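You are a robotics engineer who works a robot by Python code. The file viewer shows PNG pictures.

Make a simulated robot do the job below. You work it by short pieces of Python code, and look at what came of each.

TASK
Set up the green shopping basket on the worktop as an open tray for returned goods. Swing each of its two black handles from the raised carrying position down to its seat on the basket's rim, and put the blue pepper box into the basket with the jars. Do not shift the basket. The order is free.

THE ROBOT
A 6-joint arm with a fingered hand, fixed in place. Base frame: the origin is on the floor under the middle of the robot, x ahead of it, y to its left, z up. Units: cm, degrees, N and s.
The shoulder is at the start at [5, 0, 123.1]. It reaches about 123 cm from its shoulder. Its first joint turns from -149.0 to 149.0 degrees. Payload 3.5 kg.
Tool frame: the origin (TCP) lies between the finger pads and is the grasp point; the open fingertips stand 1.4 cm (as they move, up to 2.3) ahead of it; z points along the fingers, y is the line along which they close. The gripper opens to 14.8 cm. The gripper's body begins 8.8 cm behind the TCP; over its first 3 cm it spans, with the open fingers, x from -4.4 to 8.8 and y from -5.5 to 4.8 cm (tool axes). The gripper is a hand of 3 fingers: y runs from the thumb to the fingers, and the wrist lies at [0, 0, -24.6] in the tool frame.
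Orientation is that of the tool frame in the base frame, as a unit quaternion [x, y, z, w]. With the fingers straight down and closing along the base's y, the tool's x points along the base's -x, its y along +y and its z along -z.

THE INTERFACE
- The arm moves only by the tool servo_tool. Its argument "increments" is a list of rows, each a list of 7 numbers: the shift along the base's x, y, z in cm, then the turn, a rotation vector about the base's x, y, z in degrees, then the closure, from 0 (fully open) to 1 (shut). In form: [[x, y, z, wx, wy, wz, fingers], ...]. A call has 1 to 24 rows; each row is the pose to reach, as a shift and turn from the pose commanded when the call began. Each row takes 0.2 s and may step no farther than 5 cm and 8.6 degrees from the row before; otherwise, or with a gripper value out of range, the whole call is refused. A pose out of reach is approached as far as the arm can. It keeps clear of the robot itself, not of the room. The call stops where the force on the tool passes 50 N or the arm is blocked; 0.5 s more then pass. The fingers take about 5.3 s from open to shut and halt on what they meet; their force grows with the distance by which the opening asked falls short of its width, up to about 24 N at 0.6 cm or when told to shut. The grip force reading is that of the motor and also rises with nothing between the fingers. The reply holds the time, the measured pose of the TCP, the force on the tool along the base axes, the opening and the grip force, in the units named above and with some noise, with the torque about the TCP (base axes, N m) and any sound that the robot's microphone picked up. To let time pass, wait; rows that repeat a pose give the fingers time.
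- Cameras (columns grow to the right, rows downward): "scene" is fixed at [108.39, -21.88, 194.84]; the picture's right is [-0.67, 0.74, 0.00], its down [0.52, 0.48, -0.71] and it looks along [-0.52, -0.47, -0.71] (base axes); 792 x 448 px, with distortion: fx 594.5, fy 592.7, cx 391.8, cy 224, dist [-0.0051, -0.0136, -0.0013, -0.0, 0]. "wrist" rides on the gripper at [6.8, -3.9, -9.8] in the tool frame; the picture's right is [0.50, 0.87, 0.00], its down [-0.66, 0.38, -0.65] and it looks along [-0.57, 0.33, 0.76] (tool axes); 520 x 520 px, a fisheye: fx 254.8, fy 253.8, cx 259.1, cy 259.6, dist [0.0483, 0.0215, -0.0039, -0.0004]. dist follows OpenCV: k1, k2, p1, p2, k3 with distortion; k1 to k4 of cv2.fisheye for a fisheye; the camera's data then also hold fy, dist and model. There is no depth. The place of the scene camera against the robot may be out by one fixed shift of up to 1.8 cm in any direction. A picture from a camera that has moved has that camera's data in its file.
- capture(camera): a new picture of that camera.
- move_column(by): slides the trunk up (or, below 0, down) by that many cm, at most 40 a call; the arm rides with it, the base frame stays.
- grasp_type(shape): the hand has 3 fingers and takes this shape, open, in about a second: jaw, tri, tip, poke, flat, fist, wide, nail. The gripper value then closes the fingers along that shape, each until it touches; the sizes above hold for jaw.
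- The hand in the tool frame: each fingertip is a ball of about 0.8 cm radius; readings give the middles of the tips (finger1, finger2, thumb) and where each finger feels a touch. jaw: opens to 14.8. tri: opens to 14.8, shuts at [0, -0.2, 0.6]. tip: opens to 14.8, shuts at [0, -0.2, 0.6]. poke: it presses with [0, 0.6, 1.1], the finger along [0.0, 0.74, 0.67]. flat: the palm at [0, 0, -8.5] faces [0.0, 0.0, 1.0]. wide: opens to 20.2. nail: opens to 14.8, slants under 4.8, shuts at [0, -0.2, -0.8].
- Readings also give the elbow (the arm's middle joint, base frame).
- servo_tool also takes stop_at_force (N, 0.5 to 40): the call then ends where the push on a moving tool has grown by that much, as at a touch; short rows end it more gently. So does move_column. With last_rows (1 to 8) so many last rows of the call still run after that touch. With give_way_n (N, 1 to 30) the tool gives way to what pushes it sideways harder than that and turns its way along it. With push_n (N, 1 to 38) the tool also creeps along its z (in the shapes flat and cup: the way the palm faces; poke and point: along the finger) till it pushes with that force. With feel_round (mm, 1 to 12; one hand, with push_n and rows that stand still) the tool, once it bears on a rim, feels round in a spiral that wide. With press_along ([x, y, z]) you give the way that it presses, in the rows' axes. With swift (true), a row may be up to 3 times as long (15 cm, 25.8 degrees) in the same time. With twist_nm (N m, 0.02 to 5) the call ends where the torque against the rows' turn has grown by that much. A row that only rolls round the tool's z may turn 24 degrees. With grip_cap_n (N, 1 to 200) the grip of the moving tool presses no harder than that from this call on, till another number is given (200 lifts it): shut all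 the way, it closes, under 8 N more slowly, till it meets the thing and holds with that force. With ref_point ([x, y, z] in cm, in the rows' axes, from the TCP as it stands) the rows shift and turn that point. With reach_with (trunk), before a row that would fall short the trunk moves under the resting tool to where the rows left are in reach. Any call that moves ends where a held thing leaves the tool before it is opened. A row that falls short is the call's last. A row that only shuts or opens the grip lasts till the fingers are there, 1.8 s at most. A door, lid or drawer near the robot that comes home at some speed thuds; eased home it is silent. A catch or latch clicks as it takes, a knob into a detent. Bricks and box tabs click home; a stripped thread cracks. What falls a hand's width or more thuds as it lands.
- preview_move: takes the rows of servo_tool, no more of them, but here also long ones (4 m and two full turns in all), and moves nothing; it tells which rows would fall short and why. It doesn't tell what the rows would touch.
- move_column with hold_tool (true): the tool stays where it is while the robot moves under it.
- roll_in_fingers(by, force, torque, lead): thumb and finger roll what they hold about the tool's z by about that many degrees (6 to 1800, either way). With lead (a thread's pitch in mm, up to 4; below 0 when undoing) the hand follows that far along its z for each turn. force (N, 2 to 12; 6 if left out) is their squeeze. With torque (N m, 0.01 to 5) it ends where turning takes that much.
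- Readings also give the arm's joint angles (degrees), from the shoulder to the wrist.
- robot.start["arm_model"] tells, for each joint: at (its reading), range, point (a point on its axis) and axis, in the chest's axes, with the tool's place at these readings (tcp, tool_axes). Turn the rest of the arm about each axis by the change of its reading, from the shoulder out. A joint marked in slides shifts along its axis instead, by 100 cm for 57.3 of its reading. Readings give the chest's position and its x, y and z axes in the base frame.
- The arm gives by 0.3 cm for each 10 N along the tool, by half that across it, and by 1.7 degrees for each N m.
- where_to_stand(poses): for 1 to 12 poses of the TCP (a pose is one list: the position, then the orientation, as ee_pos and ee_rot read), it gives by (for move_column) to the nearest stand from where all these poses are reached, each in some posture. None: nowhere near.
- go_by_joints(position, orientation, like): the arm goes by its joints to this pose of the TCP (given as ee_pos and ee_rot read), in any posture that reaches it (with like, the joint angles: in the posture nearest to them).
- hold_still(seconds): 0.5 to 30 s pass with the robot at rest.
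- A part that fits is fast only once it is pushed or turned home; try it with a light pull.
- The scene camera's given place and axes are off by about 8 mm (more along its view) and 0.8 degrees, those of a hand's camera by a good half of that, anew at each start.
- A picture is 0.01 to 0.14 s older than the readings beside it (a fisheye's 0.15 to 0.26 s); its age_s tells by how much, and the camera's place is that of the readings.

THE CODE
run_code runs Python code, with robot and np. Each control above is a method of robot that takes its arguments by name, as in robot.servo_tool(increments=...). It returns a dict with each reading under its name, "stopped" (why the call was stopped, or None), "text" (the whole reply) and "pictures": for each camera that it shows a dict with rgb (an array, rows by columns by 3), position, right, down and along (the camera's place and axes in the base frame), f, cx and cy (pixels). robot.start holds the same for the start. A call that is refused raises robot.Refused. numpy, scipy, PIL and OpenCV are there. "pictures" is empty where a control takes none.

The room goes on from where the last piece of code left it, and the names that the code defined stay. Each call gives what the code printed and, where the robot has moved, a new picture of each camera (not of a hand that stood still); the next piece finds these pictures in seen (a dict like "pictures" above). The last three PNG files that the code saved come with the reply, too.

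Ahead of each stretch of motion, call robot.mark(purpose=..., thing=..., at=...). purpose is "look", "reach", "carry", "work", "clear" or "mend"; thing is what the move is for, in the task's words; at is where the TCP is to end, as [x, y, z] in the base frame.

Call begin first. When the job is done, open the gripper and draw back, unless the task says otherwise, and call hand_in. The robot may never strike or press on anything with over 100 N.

Request:
begin()

```text
The code runs in /workdir/runs/start0.
time_s: 0.0
ee_pos: [82.76, -30.01, 98.47]
ee_rot: [0.0, 1.0, 0.0, 0.0]
ft_force: [0.2, -0.8, 0.1]
torque: [0.0, 0.0, -0.02]
gripper_width: 14.79
gripper_force: 0.0
shape: jaw
fingertips: [[7.15, 4.11, 0.59], [-7.11, 4.05, 0.63], [-0.02, -8.18, 0.62]]
joint angles: [21.1, 0.0, 9.7, 12.9, 0.0, -90.0, -111.1]
elbow: [73.31, -26.19, 122.97]
trunk travel left (down, up): [-74.6, 22.4]
chest position: [0.1, 0.0, 123.04]
chest axes: [[1.0, 0.0, 0.0], [0.0, 1.0, 0.0], [0.0, 0.0, 1.0]]
at 0 s; pictures: scene, wrist
```

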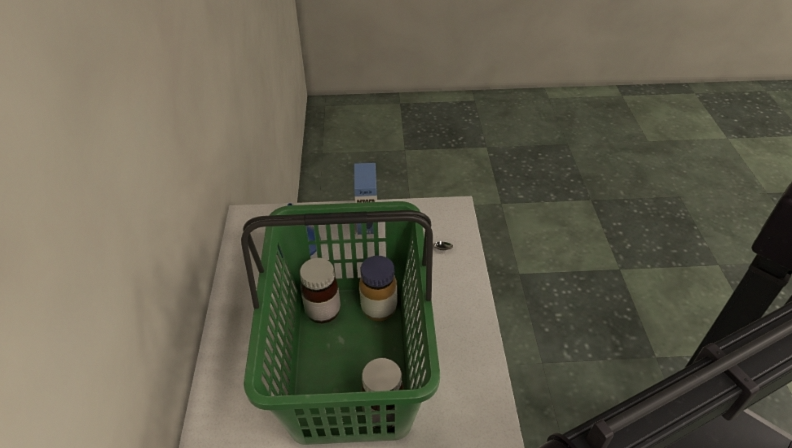

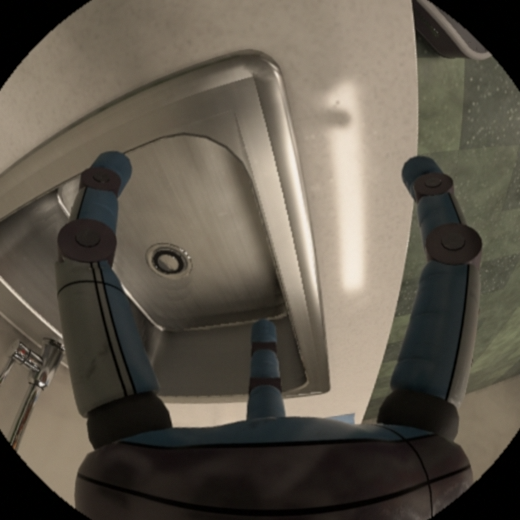

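```python
import numpy as np, cv2, os
from PIL import Image
print(os.getcwd(), os.listdir('.'))
s=robot.start
for k,v in s.items():
    if k not in('pictures',): print(k, v)
for c,p in s['pictures'].items():
    print(c,{k:v for k,v in p.items() if k!='rgb'})
im=s['pictures']['scene']['rgb']
Image.fromarray(im[140:448,190:520]).resize((330*4,308*4),Image.LANCZOS).save('a.png')
```

```text
/workdir/runs/start0 ['now.json', '.link', '.new', '.mark', '.shown', 'printed.txt', 'pics']
stopped None
text time_s: 0.0
ee_pos: [82.76, -30.01, 98.47]
ee_rot: [0.0, 1.0, 0.0, 0.0]
ft_force: [0.2, -0.8, 0.1]
torque: [0.0, 0.0, -0.02]
gripper_width: 14.79
gripper_force: 0.0
shape: jaw
fingertips: [[7.15, 4.11, 0.59], [-7.11, 4.05, 0.63], [-0.02, -8.18, 0.62]]
joint angles: [21.1, 0.0, 9.7, 12.9, 0.0, -90.0, -111.1]
elbow: [73.31, -26.19, 122.97]
trunk travel left (down, up): [-74.6, 22.4]
chest position: [0.1, 0.0, 123.04]
chest axes: [[1.0, 0.0, 0.0], [0.0, 1.0, 0.0], [0.0, 0.0, 1.0]]
time_s 0.0
ee_pos [82.76, -30.01, 98.47]
ee_rot [0.0, 1.0, 0.0, 0.0]
ft_force [0.2, -0.8, 0.1]
torque [0.0, 0.0, -0.02]
gripper_width 14.79
gripper_force 0.0
shape jaw
fingertips [[7.15, 4.11, 0.59], [-7.11, 4.05, 0.63], [-0.02, -8.18, 0.62]]
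joint angles [21.1, 0.0, 9.7, 12.9, 0.0, -90.0, -111.1]
elbow [73.31, -26.19, 122.97]
trunk travel left (down, up) [-74.6, 22.4]
chest position [0.1, 0.0, 123.04]
chest axes [[1.0, 0.0, 0.0], [0.0, 1.0, 0.0], [0.0, 0.0, 1.0]]
arm_model {'at': [21.07, 0.0, 9.69, 12.86, -0.01, -90.0, -111.07], 'range': [[-147.0, 147.0], [0.0, 0.0], [0.0, 16.0], [0.0, 16.0], [-164.0, 164.0], [-115.0, 115.0], [-172.0, 172.0]], 'point': [[5.0, 0.0, -10.99], [5.0, 0.0, 0.01], [50.65, -17.59, 0.01], [73.46, -26.38, 0.01], [73.46, -26.38, 0.01], [82.79, -29.98, 0.01], [82.79, -29.98, -6.49]], 'axis': [[0.0, 0.0, -1.0], [0.0, 0.0, 0.0], [0.9331, -0.3596, 0.0], [0.9331, -0.3596, 0.0], [0.9331, -0.3596, 0.0], [-0.3596, -0.9331, 0.0001], [-0.0001, -0.0001, -1.0]], 'slides': [False, False, True, True, False, False, False], 'tcp': [82.79, -29.98, -24.56], 'tool_axes': [[-1.0, 0.0, 0.0001], [0.0, 1.0, -0.0001], [-0.0001, -0.0001, -1.0]]}
scene {'position': array([108.39, -21.88, 194.84]), 'right': array([-0.672 ,  0.7406,  0.    ]), 'down': array([ 0.5239,  0.4753, -0.7068]), 'along': array([-0.5235, -0.475 , -0.7074]), 'f': 594.5, 'cx': 391.8, 'cy': 224.0, 'fy': 592.7, 'dist': array([-0.0051, -0.0136, -0.0013, -0.    ,  0.    ]), 'model': 'radial', 'age_s': 0.024}
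wrist {'position': array([ 75.96, -33.93, 108.33]), 'right': array([-5.004e-01,  8.658e-01,  1.000e-04]), 'down': array([0.6554, 0.3787, 0.6536]), 'along': array([ 0.5658,  0.3271, -0.7569]), 'f': 254.8, 'cx': 259.1, 'cy': 259.6, 'fy': 253.8, 'dist': array([ 0.0483,  0.0215, -0.0039, -0.0004]), 'model': 'fisheye', 'age_s': 0.216}
at 0 s; pictures: a.png
```

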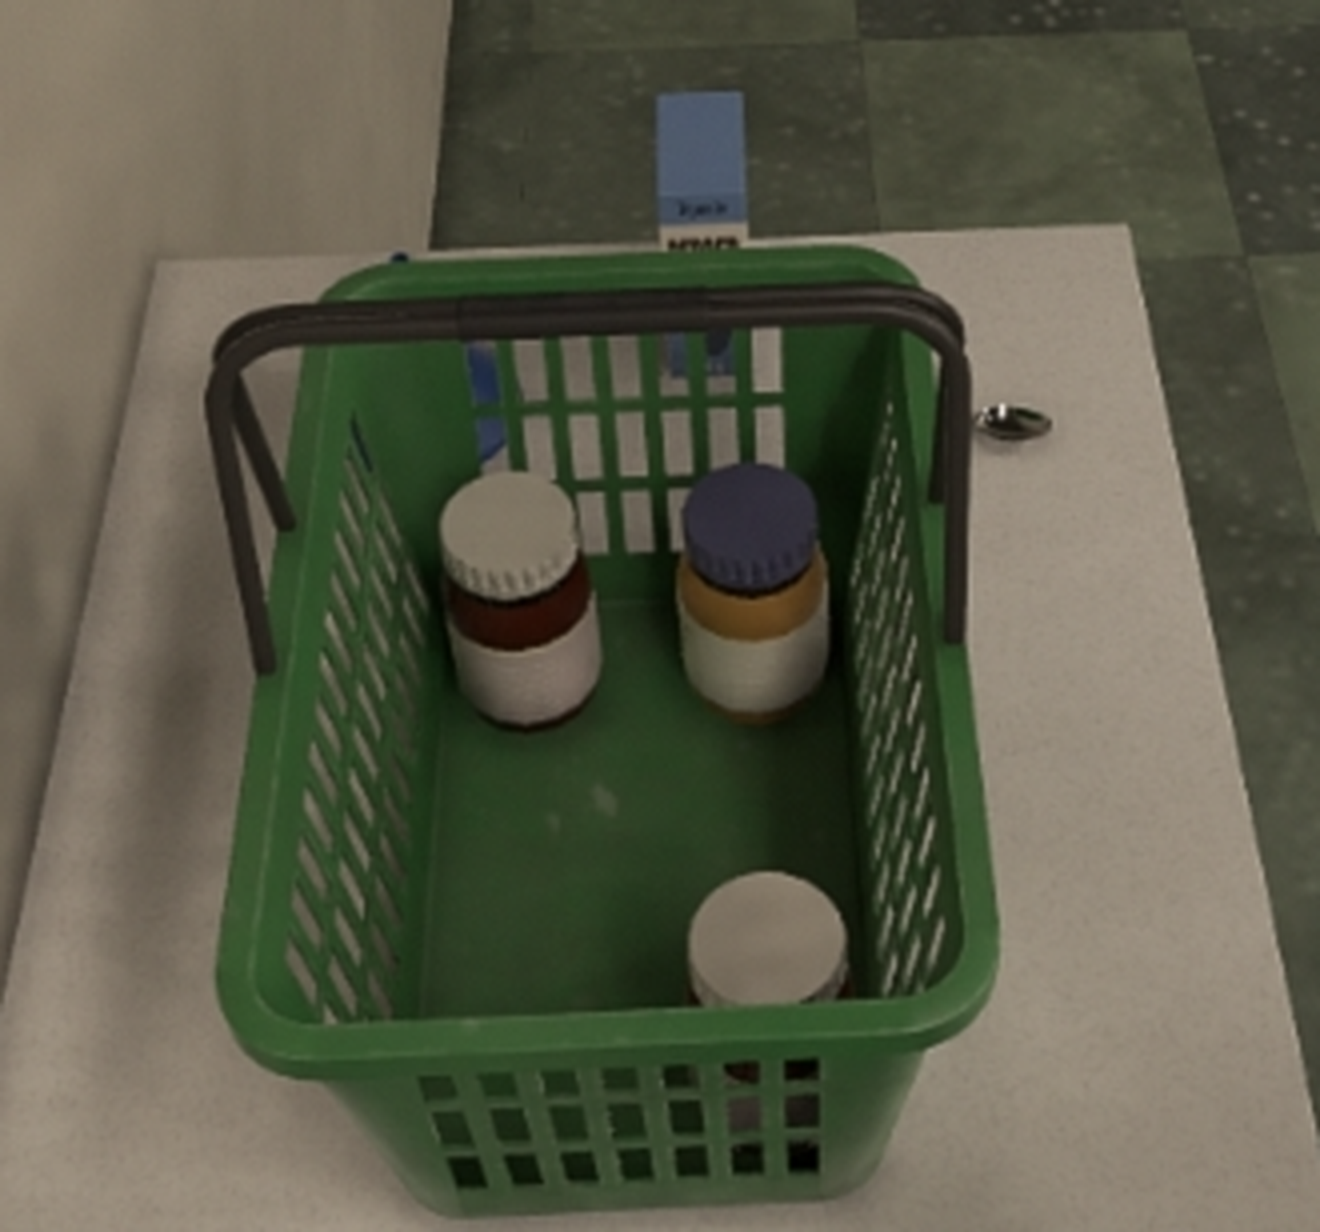

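```python
from scipy.spatial.transform import Rotation as R
def ray(p,u,v):
    K=np.array([[p['f'],0,p['cx']],[0,p['fy'],p['cy']],[0,0,1.]])
    pt=np.array([[[u,v]]],float)
    if p['model']=='fisheye':
        x=(u-p['cx'])/p['f'];y=(v-p['cy'])/p['fy'];td=np.hypot(x,y);k=p['dist'];t=td
        for i in range(30):
            f=t*(1+k[0]*t**2+k[1]*t**4+k[2]*t**6+k[3]*t**8)-td
            t-=f/(1+3*k[0]*t**2+5*k[1]*t**4+7*k[2]*t**6+9*k[3]*t**8)
        d=np.array([np.sin(t)*x/max(td,1e-9),np.sin(t)*y/max(td,1e-9),np.cos(t)])
    else:
        q=cv2.undistortPoints(pt,K,np.array(p['dist']))[0,0]; d=np.array([q[0],q[1],1.])
    w=d[0]*np.array(p['right'])+d[1]*np.array(p['down'])+d[2]*np.array(p['along'])
    return np.array(p['position'],float),w/np.linalg.norm(w)
def proj(p,P):
    P=np.atleast_2d(P)-np.array(p['position'])
    c=np.stack([P@p['right'],P@p['down'],P@p['along']],1)
    if p['model']=='fisheye':
        r=np.hypot(c[:,0],c[:,1]);t=np.arctan2(r,c[:,2]);k=p['dist']
        td=t*(1+k[0]*t**2+k[1]*t**4+k[2]*t**6+k[3]*t**8)
        return np.stack([p['cx']+p['f']*td*c[:,0]/r,p['cy']+p['fy']*td*c[:,1]/r],1)
    K=np.array([[p['f'],0,p['cx']],[0,p['fy'],p['cy']],[0,0,1.]])
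    return cv2.projectPoints(c,np.zeros(3),np.zeros(3),K,np.array(p['dist']))[0][:,0]
def onz(p,u,v,z):
    o,d=ray(p,u,v);return o+d*(z-o[2])/d[2]
def tri(obs):
    A=np.zeros((3,3));b=np.zeros(3);rs=[ray(*o) for o in obs]
    for o,d in rs:
        M=np.eye(3)-np.outer(d,d);A+=M;b+=M@o
    X=np.linalg.solve(A,b)
    return X,[np.linalg.norm(np.cross(X-o,d)) for o,d in rs]
np.set_printoptions(precision=2,suppress=True)
S0=s['pictures']['scene'];W0=s['pictures']['wrist']
for z in (80,85,88,90,92):
    print(z,'scene edge',onz(S0,472.5,196.5,z),onz(S0,521,440,z),'wrist edge',onz(W0,416,60,z),onz(W0,405,270,z),onz(W0,368,400,z))
    a=onz(S0,472.5,196.5,z);b=onz(S0,521,440,z);e=(b-a)/np.linalg.norm(b-a);n=np.array([-e[1],e[0],0])
    print('   ',e,[ (onz(W0,*q,z)-a)@n for q in ((416,60),(405,270),(368,400))], 'far corner',onz(S0,229,205.5,z))
Image.fromarray(W0['rgb']).resize((1040,1040),Image.LANCZOS).save('a.png')
Image.fromarray(S0['rgb']).resize((1584,896),Image.LANCZOS).save('b.png')
print(robot.preview_move(increments=[[0,0,10,0,0,0,0],[0,0,20,0,0,0,0],[0,0,30,0,0,0,0]])['text'])
```

```text
80 scene edge [ -0.39 -89.38  80.  ] [ 51.5  -38.52  80.  ] wrist edge [ 64.88 -21.33  80.  ] [86.85  0.77 80.  ] [137.87  49.84  80.  ]
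    [0.71 0.7  0.  ] [np.float64(2.914912115564885), np.float64(3.3196429230252966), np.float64(2.655369545666681)] far corner [  48.79 -137.94   80.  ]
85 scene edge [  4.35 -86.44  85.  ] [ 53.98 -37.8   85.  ] wrist edge [ 66.83 -23.56  85.  ] [84.93 -5.36 85.  ] [126.94  35.05  85.  ]
    [0.71 0.7  0.  ] [np.float64(1.1740955311833787), np.float64(1.5073948512699076), np.float64(0.9603599803282659)] far corner [  51.38 -132.89   85.  ]
88 scene edge [  7.19 -84.67  88.  ] [ 55.47 -37.36  88.  ] wrist edge [ 68.01 -24.89  88.  ] [83.77 -9.03 88.  ] [120.38  26.18  88.  ]
    [ 0.71  0.7  -0.  ] [np.float64(0.12960558055449456), np.float64(0.42004600821668925), np.float64(-0.05664575887474666)] far corner [  52.94 -129.85   88.  ]
90 scene edge [  9.08 -83.5   90.  ] [ 56.46 -37.07  90.  ] wrist edge [ 68.79 -25.78  90.  ] [ 83.   -11.48  90.  ] [116.01  20.27  90.  ]
    [0.71 0.7  0.  ] [np.float64(-0.5667210531981269), np.float64(-0.30485322048548236), np.float64(-0.7346495850101509)] far corner [  53.98 -127.83   90.  ]
92 scene edge [ 10.98 -82.32  92.  ] [ 57.45 -36.78  92.  ] wrist edge [ 69.57 -26.67  92.  ] [ 82.24 -13.93  92.  ] [111.64  14.35  92.  ]
    [0.71 0.7  0.  ] [np.float64(-1.263047686950724), np.float64(-1.0297524491876164), np.float64(-1.4126534111454911)] far corner [  55.02 -125.81   92.  ]
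would fall short: row 1, 2, 3 (row 1: the arm can't take that pose from this posture; short by 10.1 cm and 0.0 degrees; no clear posture reaches the last pose from here; with reach_with the robot looks for a place from which the rows are in reach)
fingertips at the last pose, as now bent (base frame): [[75.7, -25.9, 127.9], [89.9, -25.9, 127.9], [82.8, -38.2, 127.9]]
at 0 s; pictures: scene, wrist, a.png, b.png
```

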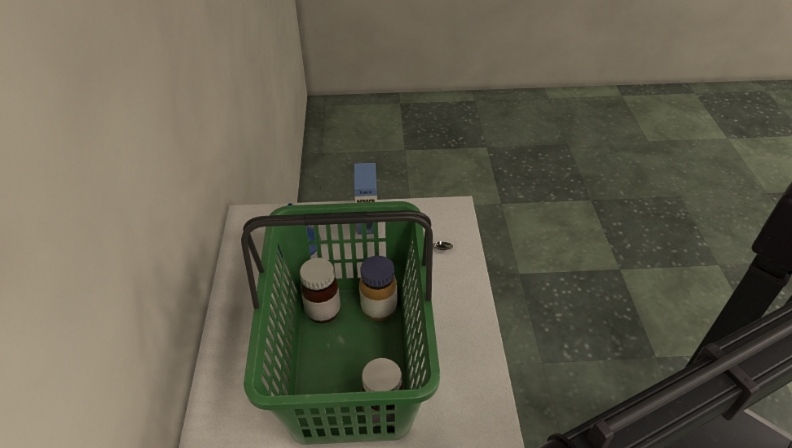

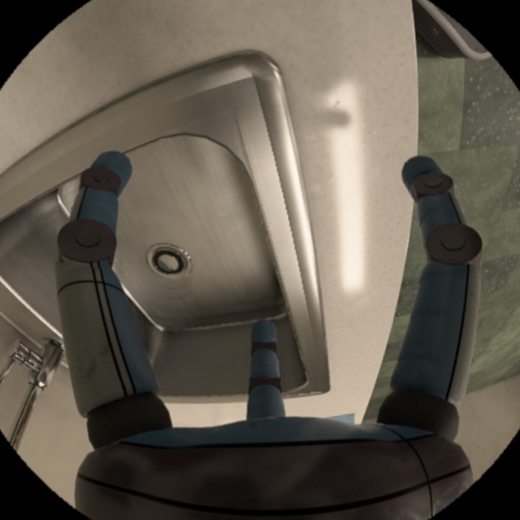

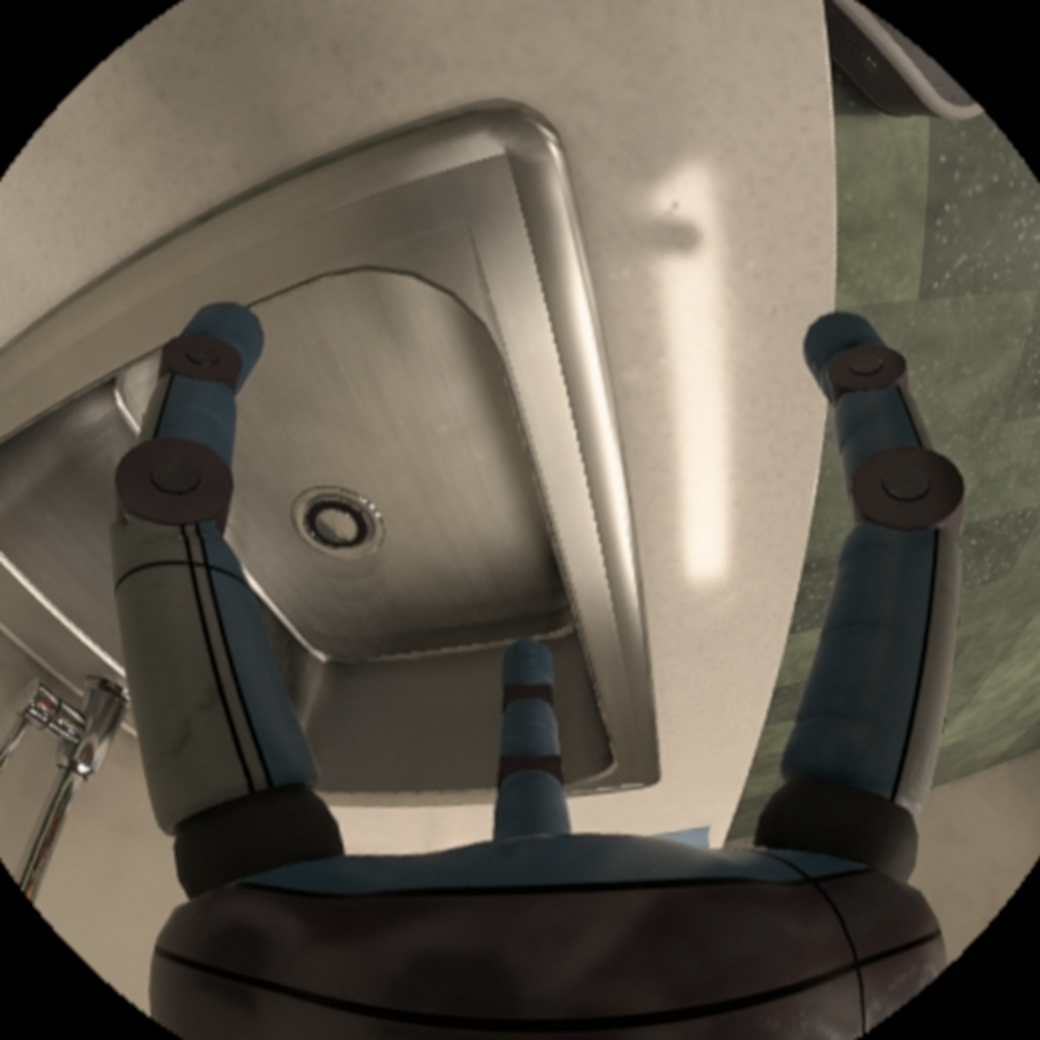

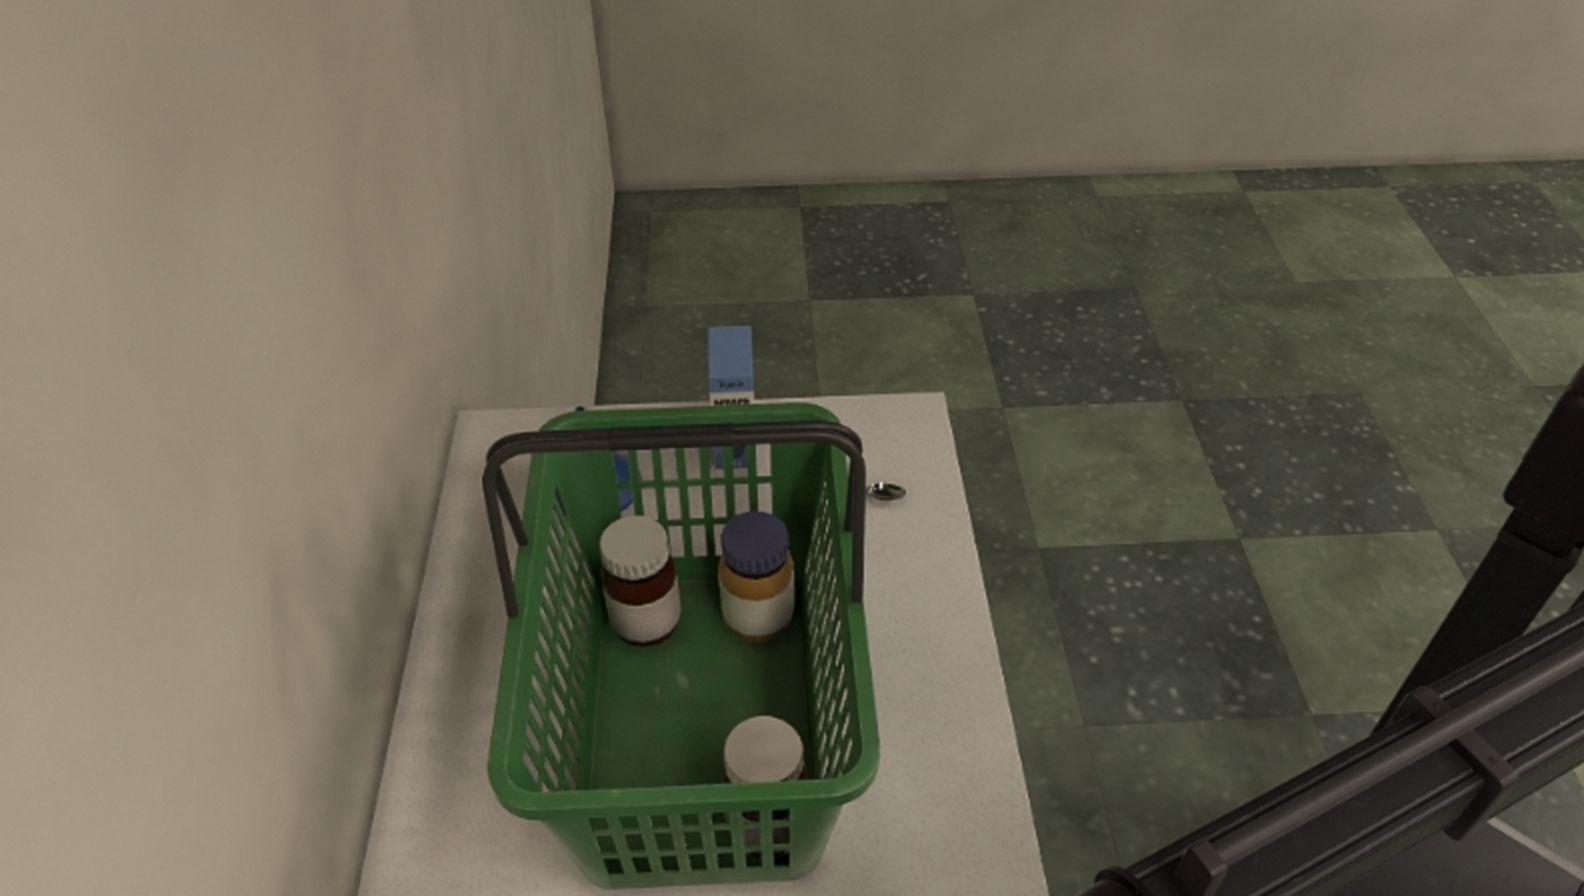

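```python
# average several frames for less grain
fr=[robot.capture(camera='scene')['pictures']['scene']['rgb'].astype(float) for i in range(6)]
SA=np.mean(fr,0).astype(np.uint8)
def crop(im,x0,y0,x1,y1,k,name,step=10,gain=1.0,pts=None):
    c=cv2.resize(im[y0:y1,x0:x1],None,fx=k,fy=k,interpolation=cv2.INTER_CUBIC)
    c=np.clip(c.astype(float)*gain,0,255).astype(np.uint8).copy()
    for x in range((x0//step+1)*step,x1,step):
        X=int((x-x0+.5)*k);cv2.line(c,(X,0),(X,8),(255,255,0),1);cv2.putText(c,str(x),(X-12,20),0,0.38,(255,255,0),1)
    for y in range((y0//step+1)*step,y1,step):
        Y=int((y-y0+.5)*k);cv2.line(c,(0,Y),(8,Y),(255,255,0),1);cv2.putText(c,str(y),(10,Y+4),0,0.38,(255,255,0),1)
    if pts is not None:
        for q in pts:
            cv2.circle(c,(int((q[0]-x0+.5)*k),int((q[1]-y0+.5)*k)),2,(255,0,0),-1)
    Image.fromarray(c).save(name)
crop(SA,230,150,460,330,6,'a.png',gain=1.5)
crop(SA,230,280,460,448,6,'b.png',gain=1.5)
ZT=88.
a=onz(S0,472.5,196.5,ZT);b=onz(S0,521,440,ZT);U=(b-a)/np.linalg.norm(b-a);V=np.array([U[1],-U[0],0]);print(U,V,np.degrees(np.arctan2(U[1],U[0])))
SH=np.array([5,0,0.])
def uv(P):P=np.array(P)-SH;return np.array([P@U,P@V,P[2]])
def xyz(u,v,z):return SH+u*U+v*V+np.array([0,0,z])
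print('edge',uv(a),uv(b))
print('bottom near',uv(onz(S0,303,444,ZT)),uv(onz(S0,398,439,ZT)),'far',uv(onz(S0,348,290.5,ZT+.4)))
for z in (104,106,108,110,112):
    print(z,'near',uv(onz(S0,345,402,z)),'far',uv(onz(S0,345,202.5,z)),'piv',[uv(onz(S0,*q,z)) for q in ((256,307),(261.5,271.5),(428.5,300),(424.5,265))])
for z in (120,124,128,132):
    print(z,'bar',[uv(onz(S0,*q,z)) for q in ((336,221),(336,216),(305,220),(366,218))])
print('box',uv(onz(S0,357.5,234,ZT)),uv(onz(S0,374,234,ZT)))
for z in (98,100,102,104):print(z,[uv(onz(S0,*q,z)) for q in ((354.5,188.5),(376,188),(354,163.5),(375.5,163))])
```

```text
[ 0.71  0.7  -0.  ] [ 0.7  -0.71  0.  ] 44.422530302732106
edge [-57.7   62.01  88.  ] [ 9.89 62.01 88.  ]
bottom near [  9.09 102.59  88.  ] [ 8.79 84.92 88.  ] far [-26.68  94.7   88.4 ]
104 near [  9.48  93.9  104.  ] far [-39.41  94.72 104.  ] piv [array([-10.86, 111.09, 104.  ]), array([-19.7 , 111.07, 104.  ]), array([-11.28,  78.27, 104.  ]), array([-20.18,  78.35, 104.  ])]
106 near [ 10.56  93.77 106.  ] far [-37.25  94.57 106.  ] piv [array([ -9.33, 110.59, 106.  ]), array([-17.98, 110.57, 106.  ]), array([ -9.74,  78.49, 106.  ]), array([-18.45,  78.57, 106.  ])]
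108 near [ 11.64  93.64 108.  ] far [-35.1   94.43 108.  ] piv [array([ -7.8 , 110.08, 108.  ]), array([-16.26, 110.06, 108.  ]), array([ -8.21,  78.7 , 108.  ]), array([-16.72,  78.78, 108.  ])]
110 near [ 12.72  93.51 110.  ] far [-32.94  94.28 110.  ] piv [array([ -6.27, 109.57, 110.  ]), array([-14.54, 109.55, 110.  ]), array([ -6.67,  78.92, 110.  ]), array([-14.99,  78.99, 110.  ])]
112 near [ 13.8   93.38 112.  ] far [-30.78  94.13 112.  ] piv [array([ -4.75, 109.06, 112.  ]), array([-12.81, 109.04, 112.  ]), array([ -5.13,  79.13, 112.  ]), array([-13.25,  79.2 , 112.  ])]
120 bar [array([-17.35,  95.06, 120.  ]), array([-18.63,  95.1 , 120.  ]), array([-17.81, 100.62, 120.  ]), array([-17.91,  89.69, 120.  ])]
124 bar [array([-13.29,  94.69, 124.  ]), array([-14.51,  94.72, 124.  ]), array([-13.73,  99.95, 124.  ]), array([-13.82,  89.6 , 124.  ])]
128 bar [array([ -9.24,  94.31, 128.  ]), array([-10.39,  94.34, 128.  ]), array([ -9.65,  99.27, 128.  ]), array([ -9.74,  89.51, 128.  ])]
132 bar [array([ -5.18,  93.93, 132.  ]), array([ -6.26,  93.96, 132.  ]), array([ -5.57,  98.6 , 132.  ]), array([ -5.65,  89.42, 132.  ])]
box [-44.94  92.59  88.  ] [-44.79  88.47  88.  ]
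98 [array([-50.84,  92.93,  98.  ]), array([-50.82,  87.66,  98.  ]), array([-60.52,  93.11,  98.  ]), array([-60.51,  87.6 ,  98.  ])]
100 [array([-48.58,  92.83, 100.  ]), array([-48.56,  87.67, 100.  ]), array([-58.06,  93.01, 100.  ]), array([-58.05,  87.61, 100.  ])]
102 [array([-46.32,  92.72, 102.  ]), array([-46.3 ,  87.68, 102.  ]), array([-55.6,  92.9, 102. ]), array([-55.59,  87.62, 102.  ])]
104 [array([-44.06,  92.62, 104.  ]), array([-44.05,  87.68, 104.  ]), array([-53.14,  92.79, 104.  ]), array([-53.13,  87.62, 104.  ])]
at 0 s; pictures: a.png, b.png
```

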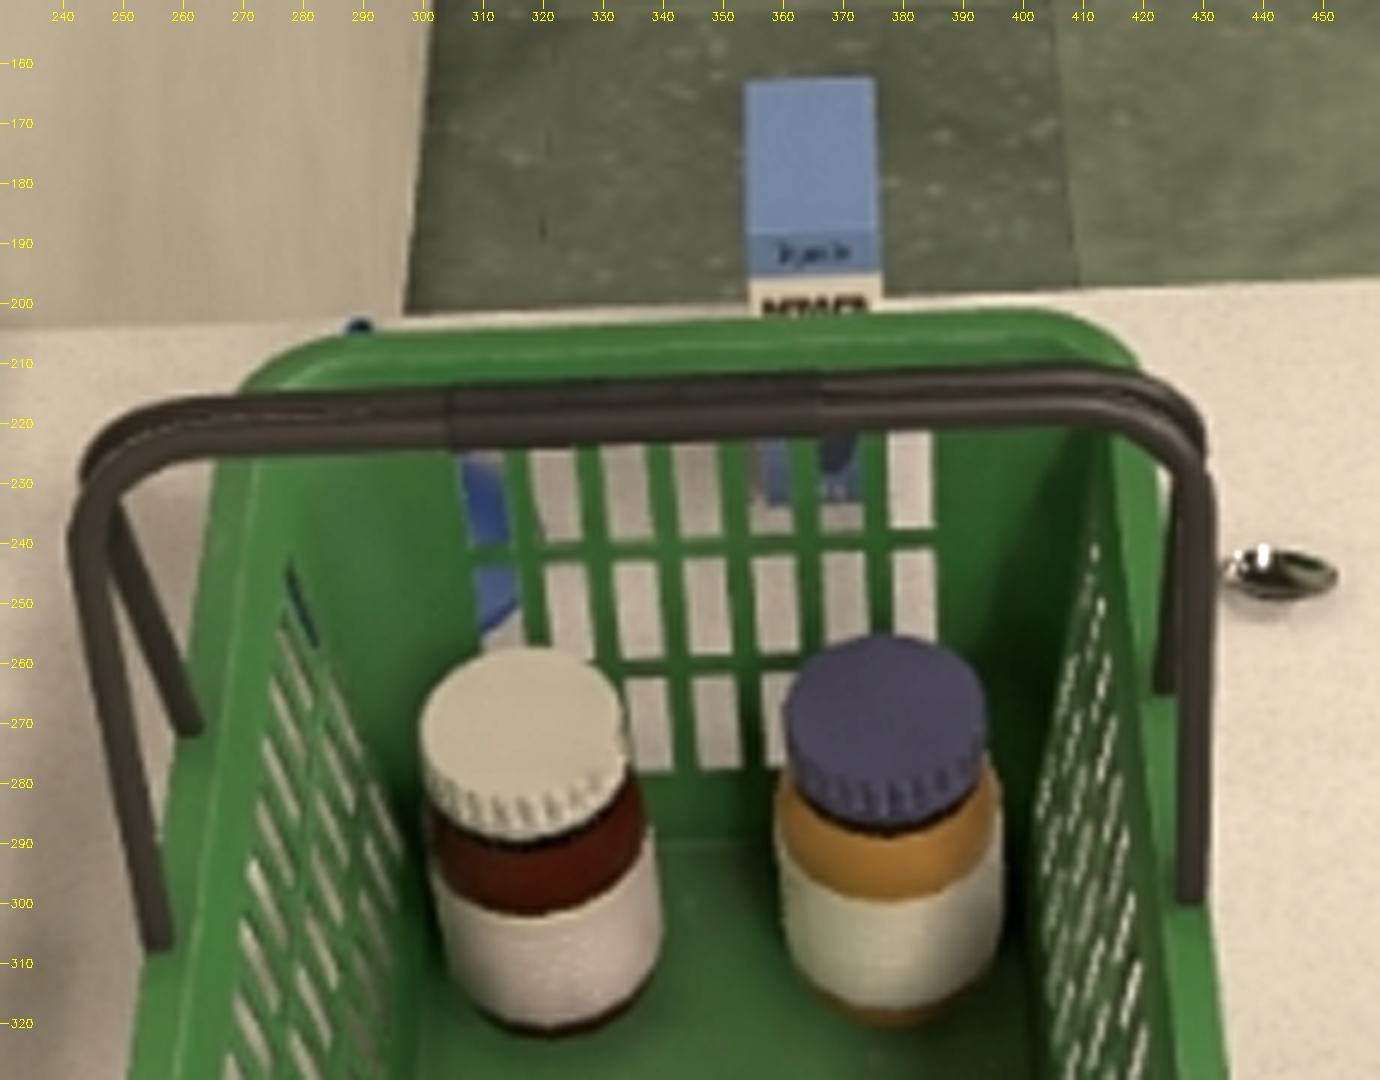

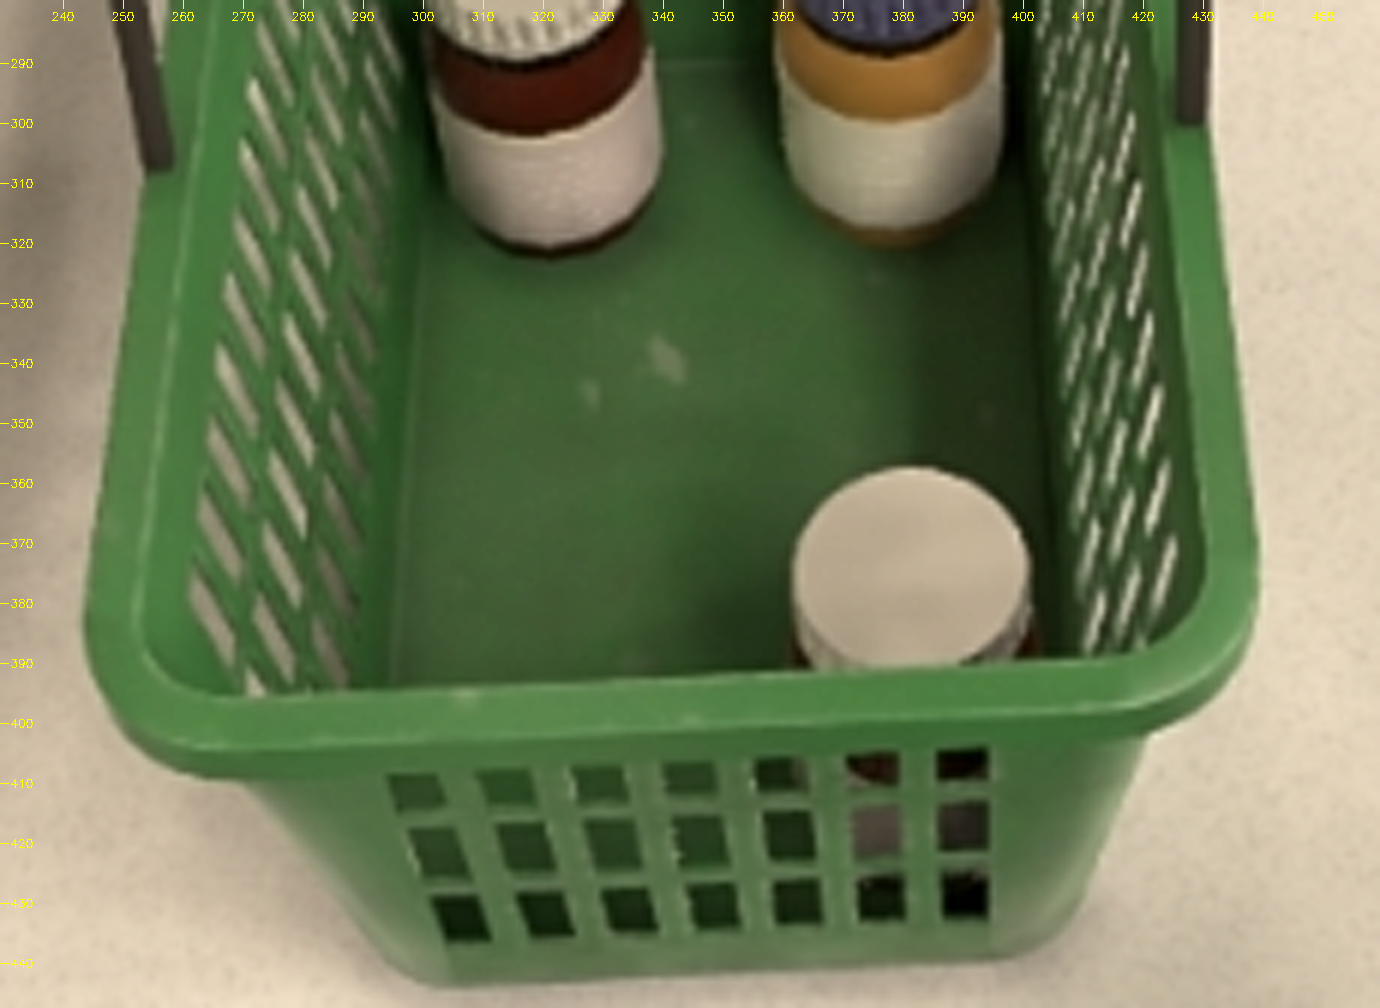

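```python
LW=24.57
st=dict(robot.start)
def Rcur():return R.from_quat(st['ee_rot'])
def wrist():return np.array(st['ee_pos'])-LW*Rcur().as_matrix()[:,2]
def fk(az,r,pitch,j7,hz):
    # az: base azimuth deg, pitch: deg below horizontal
    a=np.radians(az);p=np.radians(pitch)
    e=np.array([np.cos(a),np.sin(a),0]);l=np.array([-np.sin(a),np.cos(a),0]);k=np.array([0,0,1.])
    z=np.cos(p)*e-np.sin(p)*k;x=l;y=np.cross(z,x)
    Rm=R.from_matrix(np.stack([x,y,z],1))*R.from_euler('z',j7,degrees=True)
    return SH+r*e+hz*k+LW*z,Rm
def ik(P,hz):
    d=np.array(P)-SH;az=np.degrees(np.arctan2(d[1],d[0]));p=np.arcsin(np.clip((hz-P[2])/LW,-1,1))
    return az,np.hypot(d[0],d[1])-LW*np.cos(p),np.degrees(p)
print(fk(-21.07,83.36,90,-111.07,123.04)[0],fk(-21.07,83.36,90,-111.07,123.04)[1].as_quat())
def rows(poses):
    p0=np.array(st['ee_pos']);r0=Rcur()
    return [[*map(float,P-p0),*map(float,(Q*r0.inv()).as_rotvec(degrees=True)),float(g)] for P,Q,g in poses]
def steps(poses):
    pp=[(np.array(st['ee_pos']),Rcur(),0)]+list(poses)
    return max(np.linalg.norm(b[0]-a[0]) for a,b in zip(pp,pp[1:])),max(np.degrees((b[1]*a[1].inv()).magnitude()) for a,b in zip(pp,pp[1:]))
def show(r):
    print('stopped',r['stopped'],'| t',r['time_s'],'tcp uv',uv(r['ee_pos']),'F',r['ft_force'],'T',r['torque'],'w',r['gripper_width'],'gf',r['gripper_force'],'\n joints',r['joint angles'],'chest',r['chest position'],'tips',r['fingertips'])
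    for k in r:
        if k not in robot.start:print('  ',k,r[k])
def go(poses,**kw):
    global st
    r=robot.servo_tool(increments=rows(poses),**kw);st=r;show(r);return r
def col(by,**kw):
    global st
    r=robot.move_column(by=by,**kw);st=r;show(r);return r
for dz in (0.3,1,2):print(robot.preview_move(increments=[[0,0,dz,0,0,0,0]])['text'])
def ease(t):return t*t*(3-2*t)
def trap(t,a=0.2):
    vm=1/(1-a)
    return vm*t*t/(2*a) if t<a else (1-vm*(1-t)**2/(2*a) if t>1-a else vm*(t-a/2))
HZ=129.0
az1,r1,p1=ik(xyz(1,68.5,120.5),HZ);print(az1,r1,p1)
def path1(hz,N=14):
    out=[]
    for i in range(1,N+1):
        t=trap(i/N);tr=1-(1-t)**1.4
        P,Q=fk(-21.07+(az1+21.07)*t,83.36+(r1-83.36)*tr,90+(p1-90)*t,-111.07+(-82+111.07)*t,hz)
        out.append((P,Q,min(0.55,0.55*i/N)))
    return out
pp=path1(123.04);print(steps(pp));print(robot.preview_move(increments=rows(pp))['text'])
for P,Q,g in path1(HZ):print(uv(P),round(g,2))
```

```text
[ 82.79 -29.97  98.47] [ 0.  1. -0.  0.]
would fall short: row 1 (row 1: the arm can't take that pose from this posture; short by 0.3 cm and 0.0 degrees; no clear posture reaches the last pose from here; with reach_with the robot looks for a place from which the rows are in reach)
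fingertips at the last pose, as now bent (base frame): [[75.7, -25.9, 98.2], [89.9, -25.9, 98.2], [82.8, -38.2, 98.2]]
would fall short: row 1 (row 1: the arm can't take that pose from this posture; short by 1.0 cm and 0.0 degrees; no clear posture reaches the last pose from here; with reach_with the robot looks for a place from which the rows are in reach)
fingertips at the last pose, as now bent (base frame): [[75.7, -25.9, 98.9], [89.9, -25.9, 98.9], [82.8, -38.2, 98.9]]
would fall short: row 1 (row 1: the arm can't take that pose from this posture; short by 2.0 cm and 0.0 degrees; no clear posture reaches the last pose from here; with reach_with the robot looks for a place from which the rows are in reach)
fingertips at the last pose, as now bent (base frame): [[75.7, -25.9, 99.9], [89.9, -25.9, 99.9], [82.8, -38.2, 99.9]]
-44.741094371845485 45.45442704276414 20.239819207869804
(np.float64(3.533530114302103), np.float64(7.789722046530245))
every row is in reach
fingertips at the last pose, as now bent (base frame): [[56.1, -43.4, 108.3], [58.1, -48.3, 121.5], [48.1, -54.1, 113.3]]
[ 33.93  75.74 104.43] 0.04
[ 32.01  75.41 104.5 ] 0.08
[ 28.93  74.86 104.8 ] 0.12
[ 25.57  74.21 105.4 ] 0.16
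[ 22.34  73.53 106.29] 0.2
[ 19.22  72.82 107.44] 0.24
[ 16.2   72.07 108.84] 0.28
[ 13.29  71.29 110.49] 0.31
[ 10.47  70.49 112.35] 0.35
[  7.73  69.7  114.41] 0.39
[  5.09  68.99 116.64] 0.43
[  2.81  68.52 118.74] 0.47
[  1.45  68.44 120.05] 0.51
[  1.   68.5 120.5] 0.55
at 0 s; pictures: scene, wrist
```

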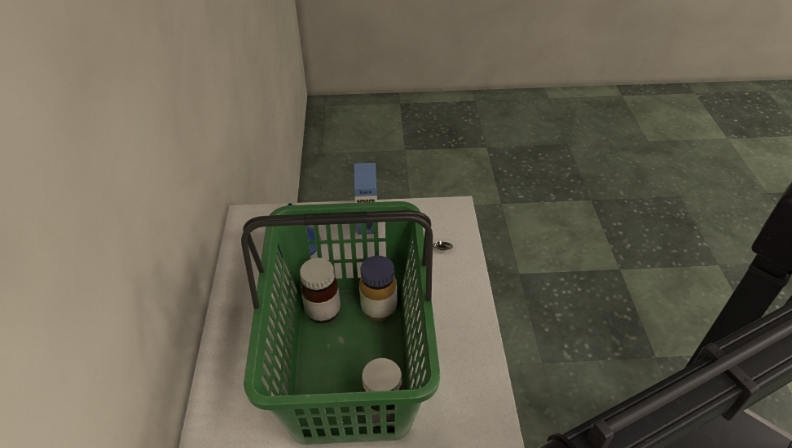

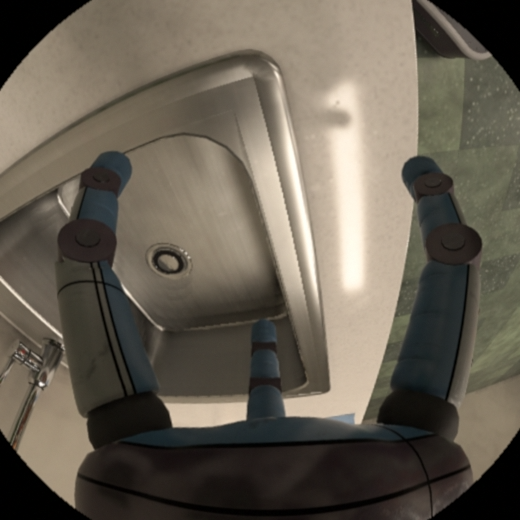

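```python
tgt=xyz(3,68.5,118)
robot.mark(purpose='reach',thing='black handle nearer the sink',at=[float(x) for x in tgt])
col(6.0)
HZ=wrist()[2];print(HZ)
az1,r1,p1=ik(tgt,HZ)
pp=[];N=14
for i in range(1,N+1):
    t=trap(i/N);tr=1-(1-t)**1.7
    P,Q=fk(-21.07+(az1+21.07)*t,83.36+(r1-83.36)*tr,90+(p1-90)*t,-111.07+(-86+111.07)*t,HZ)
    pp.append((P,Q,0.5*i/N))
print(steps(pp))
r=go(pp)
```

```text
stopped None | t 1.1 tcp uv [ 34.57  75.76 104.57] F [-0.5, 0.0, -0.5] T [0.0, 0.03, 0.02] w 14.79 gf 0.1 
 joints [21.1, 0.0, 9.7, 12.9, 0.0, -90.0, -111.1] chest [0.02, -0.0, 129.2] tips [[7.15, 4.11, 0.59], [-7.11, 4.05, 0.63], [-0.02, -8.18, 0.62]]
129.14
(np.float64(3.650678161787587), np.float64(7.010781978592606))
stopped None | t 4.5 tcp uv [  2.9   68.54 118.03] F [0.4, 0.2, -0.1] T [-0.02, 0.01, 0.01] w 6.83 gf 0.1 
 joints [43.2, 0.0, 0.1, 1.5, 0.3, -27.1, -86.2] chest [-0.05, 0.02, 129.18] tips [[3.47, 2.0, 0.47], [-3.46, 2.0, 0.46], [-0.04, -4.36, 0.6]]
   joints allow a turn about the tool's z of [260.0, -80.0]
at 4 s; pictures: scene, wrist
```

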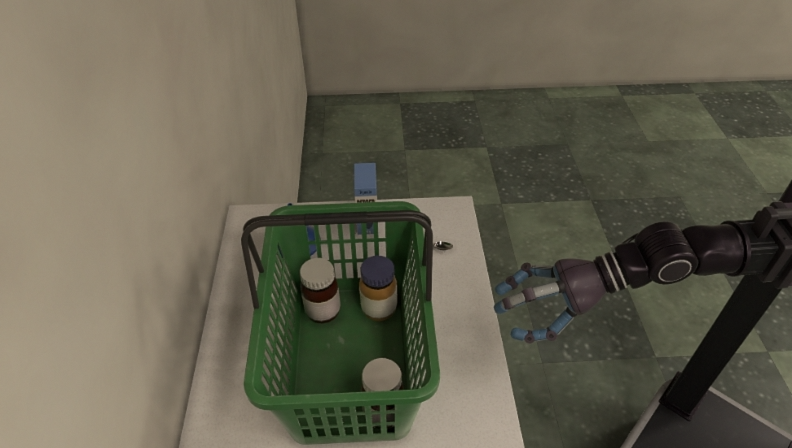

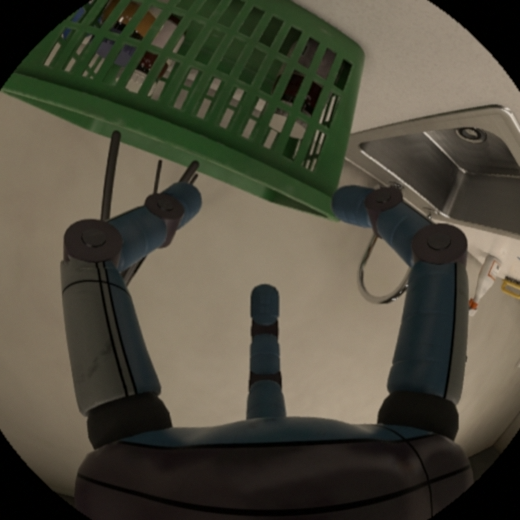

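```python
def snap(cam,n=5):
    ps=[robot.capture(camera=cam)['pictures'][cam] for i in range(n)]
    p=dict(ps[-1]);p['rgb']=np.mean([q['rgb'].astype(float) for q in ps],0).astype(np.uint8)
    for k in('position','right','down','along'):p[k]=np.mean([q[k] for q in ps],0)
    return p
def tips(r=None):
    r=r or st
    return np.array(r['ee_pos'])+R.from_quat(r['ee_rot']).apply(np.array(r['fingertips']))
S1=snap('scene');W1=snap('wrist');st1=dict(st)
print(uv(W1['position']))
print(proj(S1,tips()),proj(W1,tips()),proj(S1,wrist()))
crop(S1['rgb'],470,210,720,360,5,'a.png',gain=1.6,pts=proj(S1,np.vstack([tips(),wrist()])))
crop(W1['rgb'],0,0,400,330,3,'b.png',step=20,gain=1.8,pts=proj(W1,tips()))
crop(W1['rgb'],80,100,230,300,6,'c.png',step=10,gain=2)
for n,a,b in (('Anear',(428.5,300),(196,162)),('Bnear',(424,265),(116,132)),('Bfar',(261.5,271.5),(160,161))):
    X,e=tri([(S1,*a),(W1,*b)]);print(n,uv(X),e)
```

```text
[ -0.89  56.98 116.07]
[[508.11 337.48]
 [492.76 313.28]
 [492.51 295.35]] [[331.2  212.79]
 [256.73 298.95]
 [174.4  209.27]] [[656.97 259.32]]
Anear [ -2.19  79.45 114.71] [np.float64(0.684178673777345), np.float64(0.6841786737773529)]
Bnear [ -9.83  79.81 114.75] [np.float64(0.8055655588915779), np.float64(0.8055655588915881)]
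Bfar [ -9.68 108.32 114.71] [np.float64(0.6091466256070128), np.float64(0.6091466256069996)]
at 4 s; pictures: a.png, b.png, c.png
```

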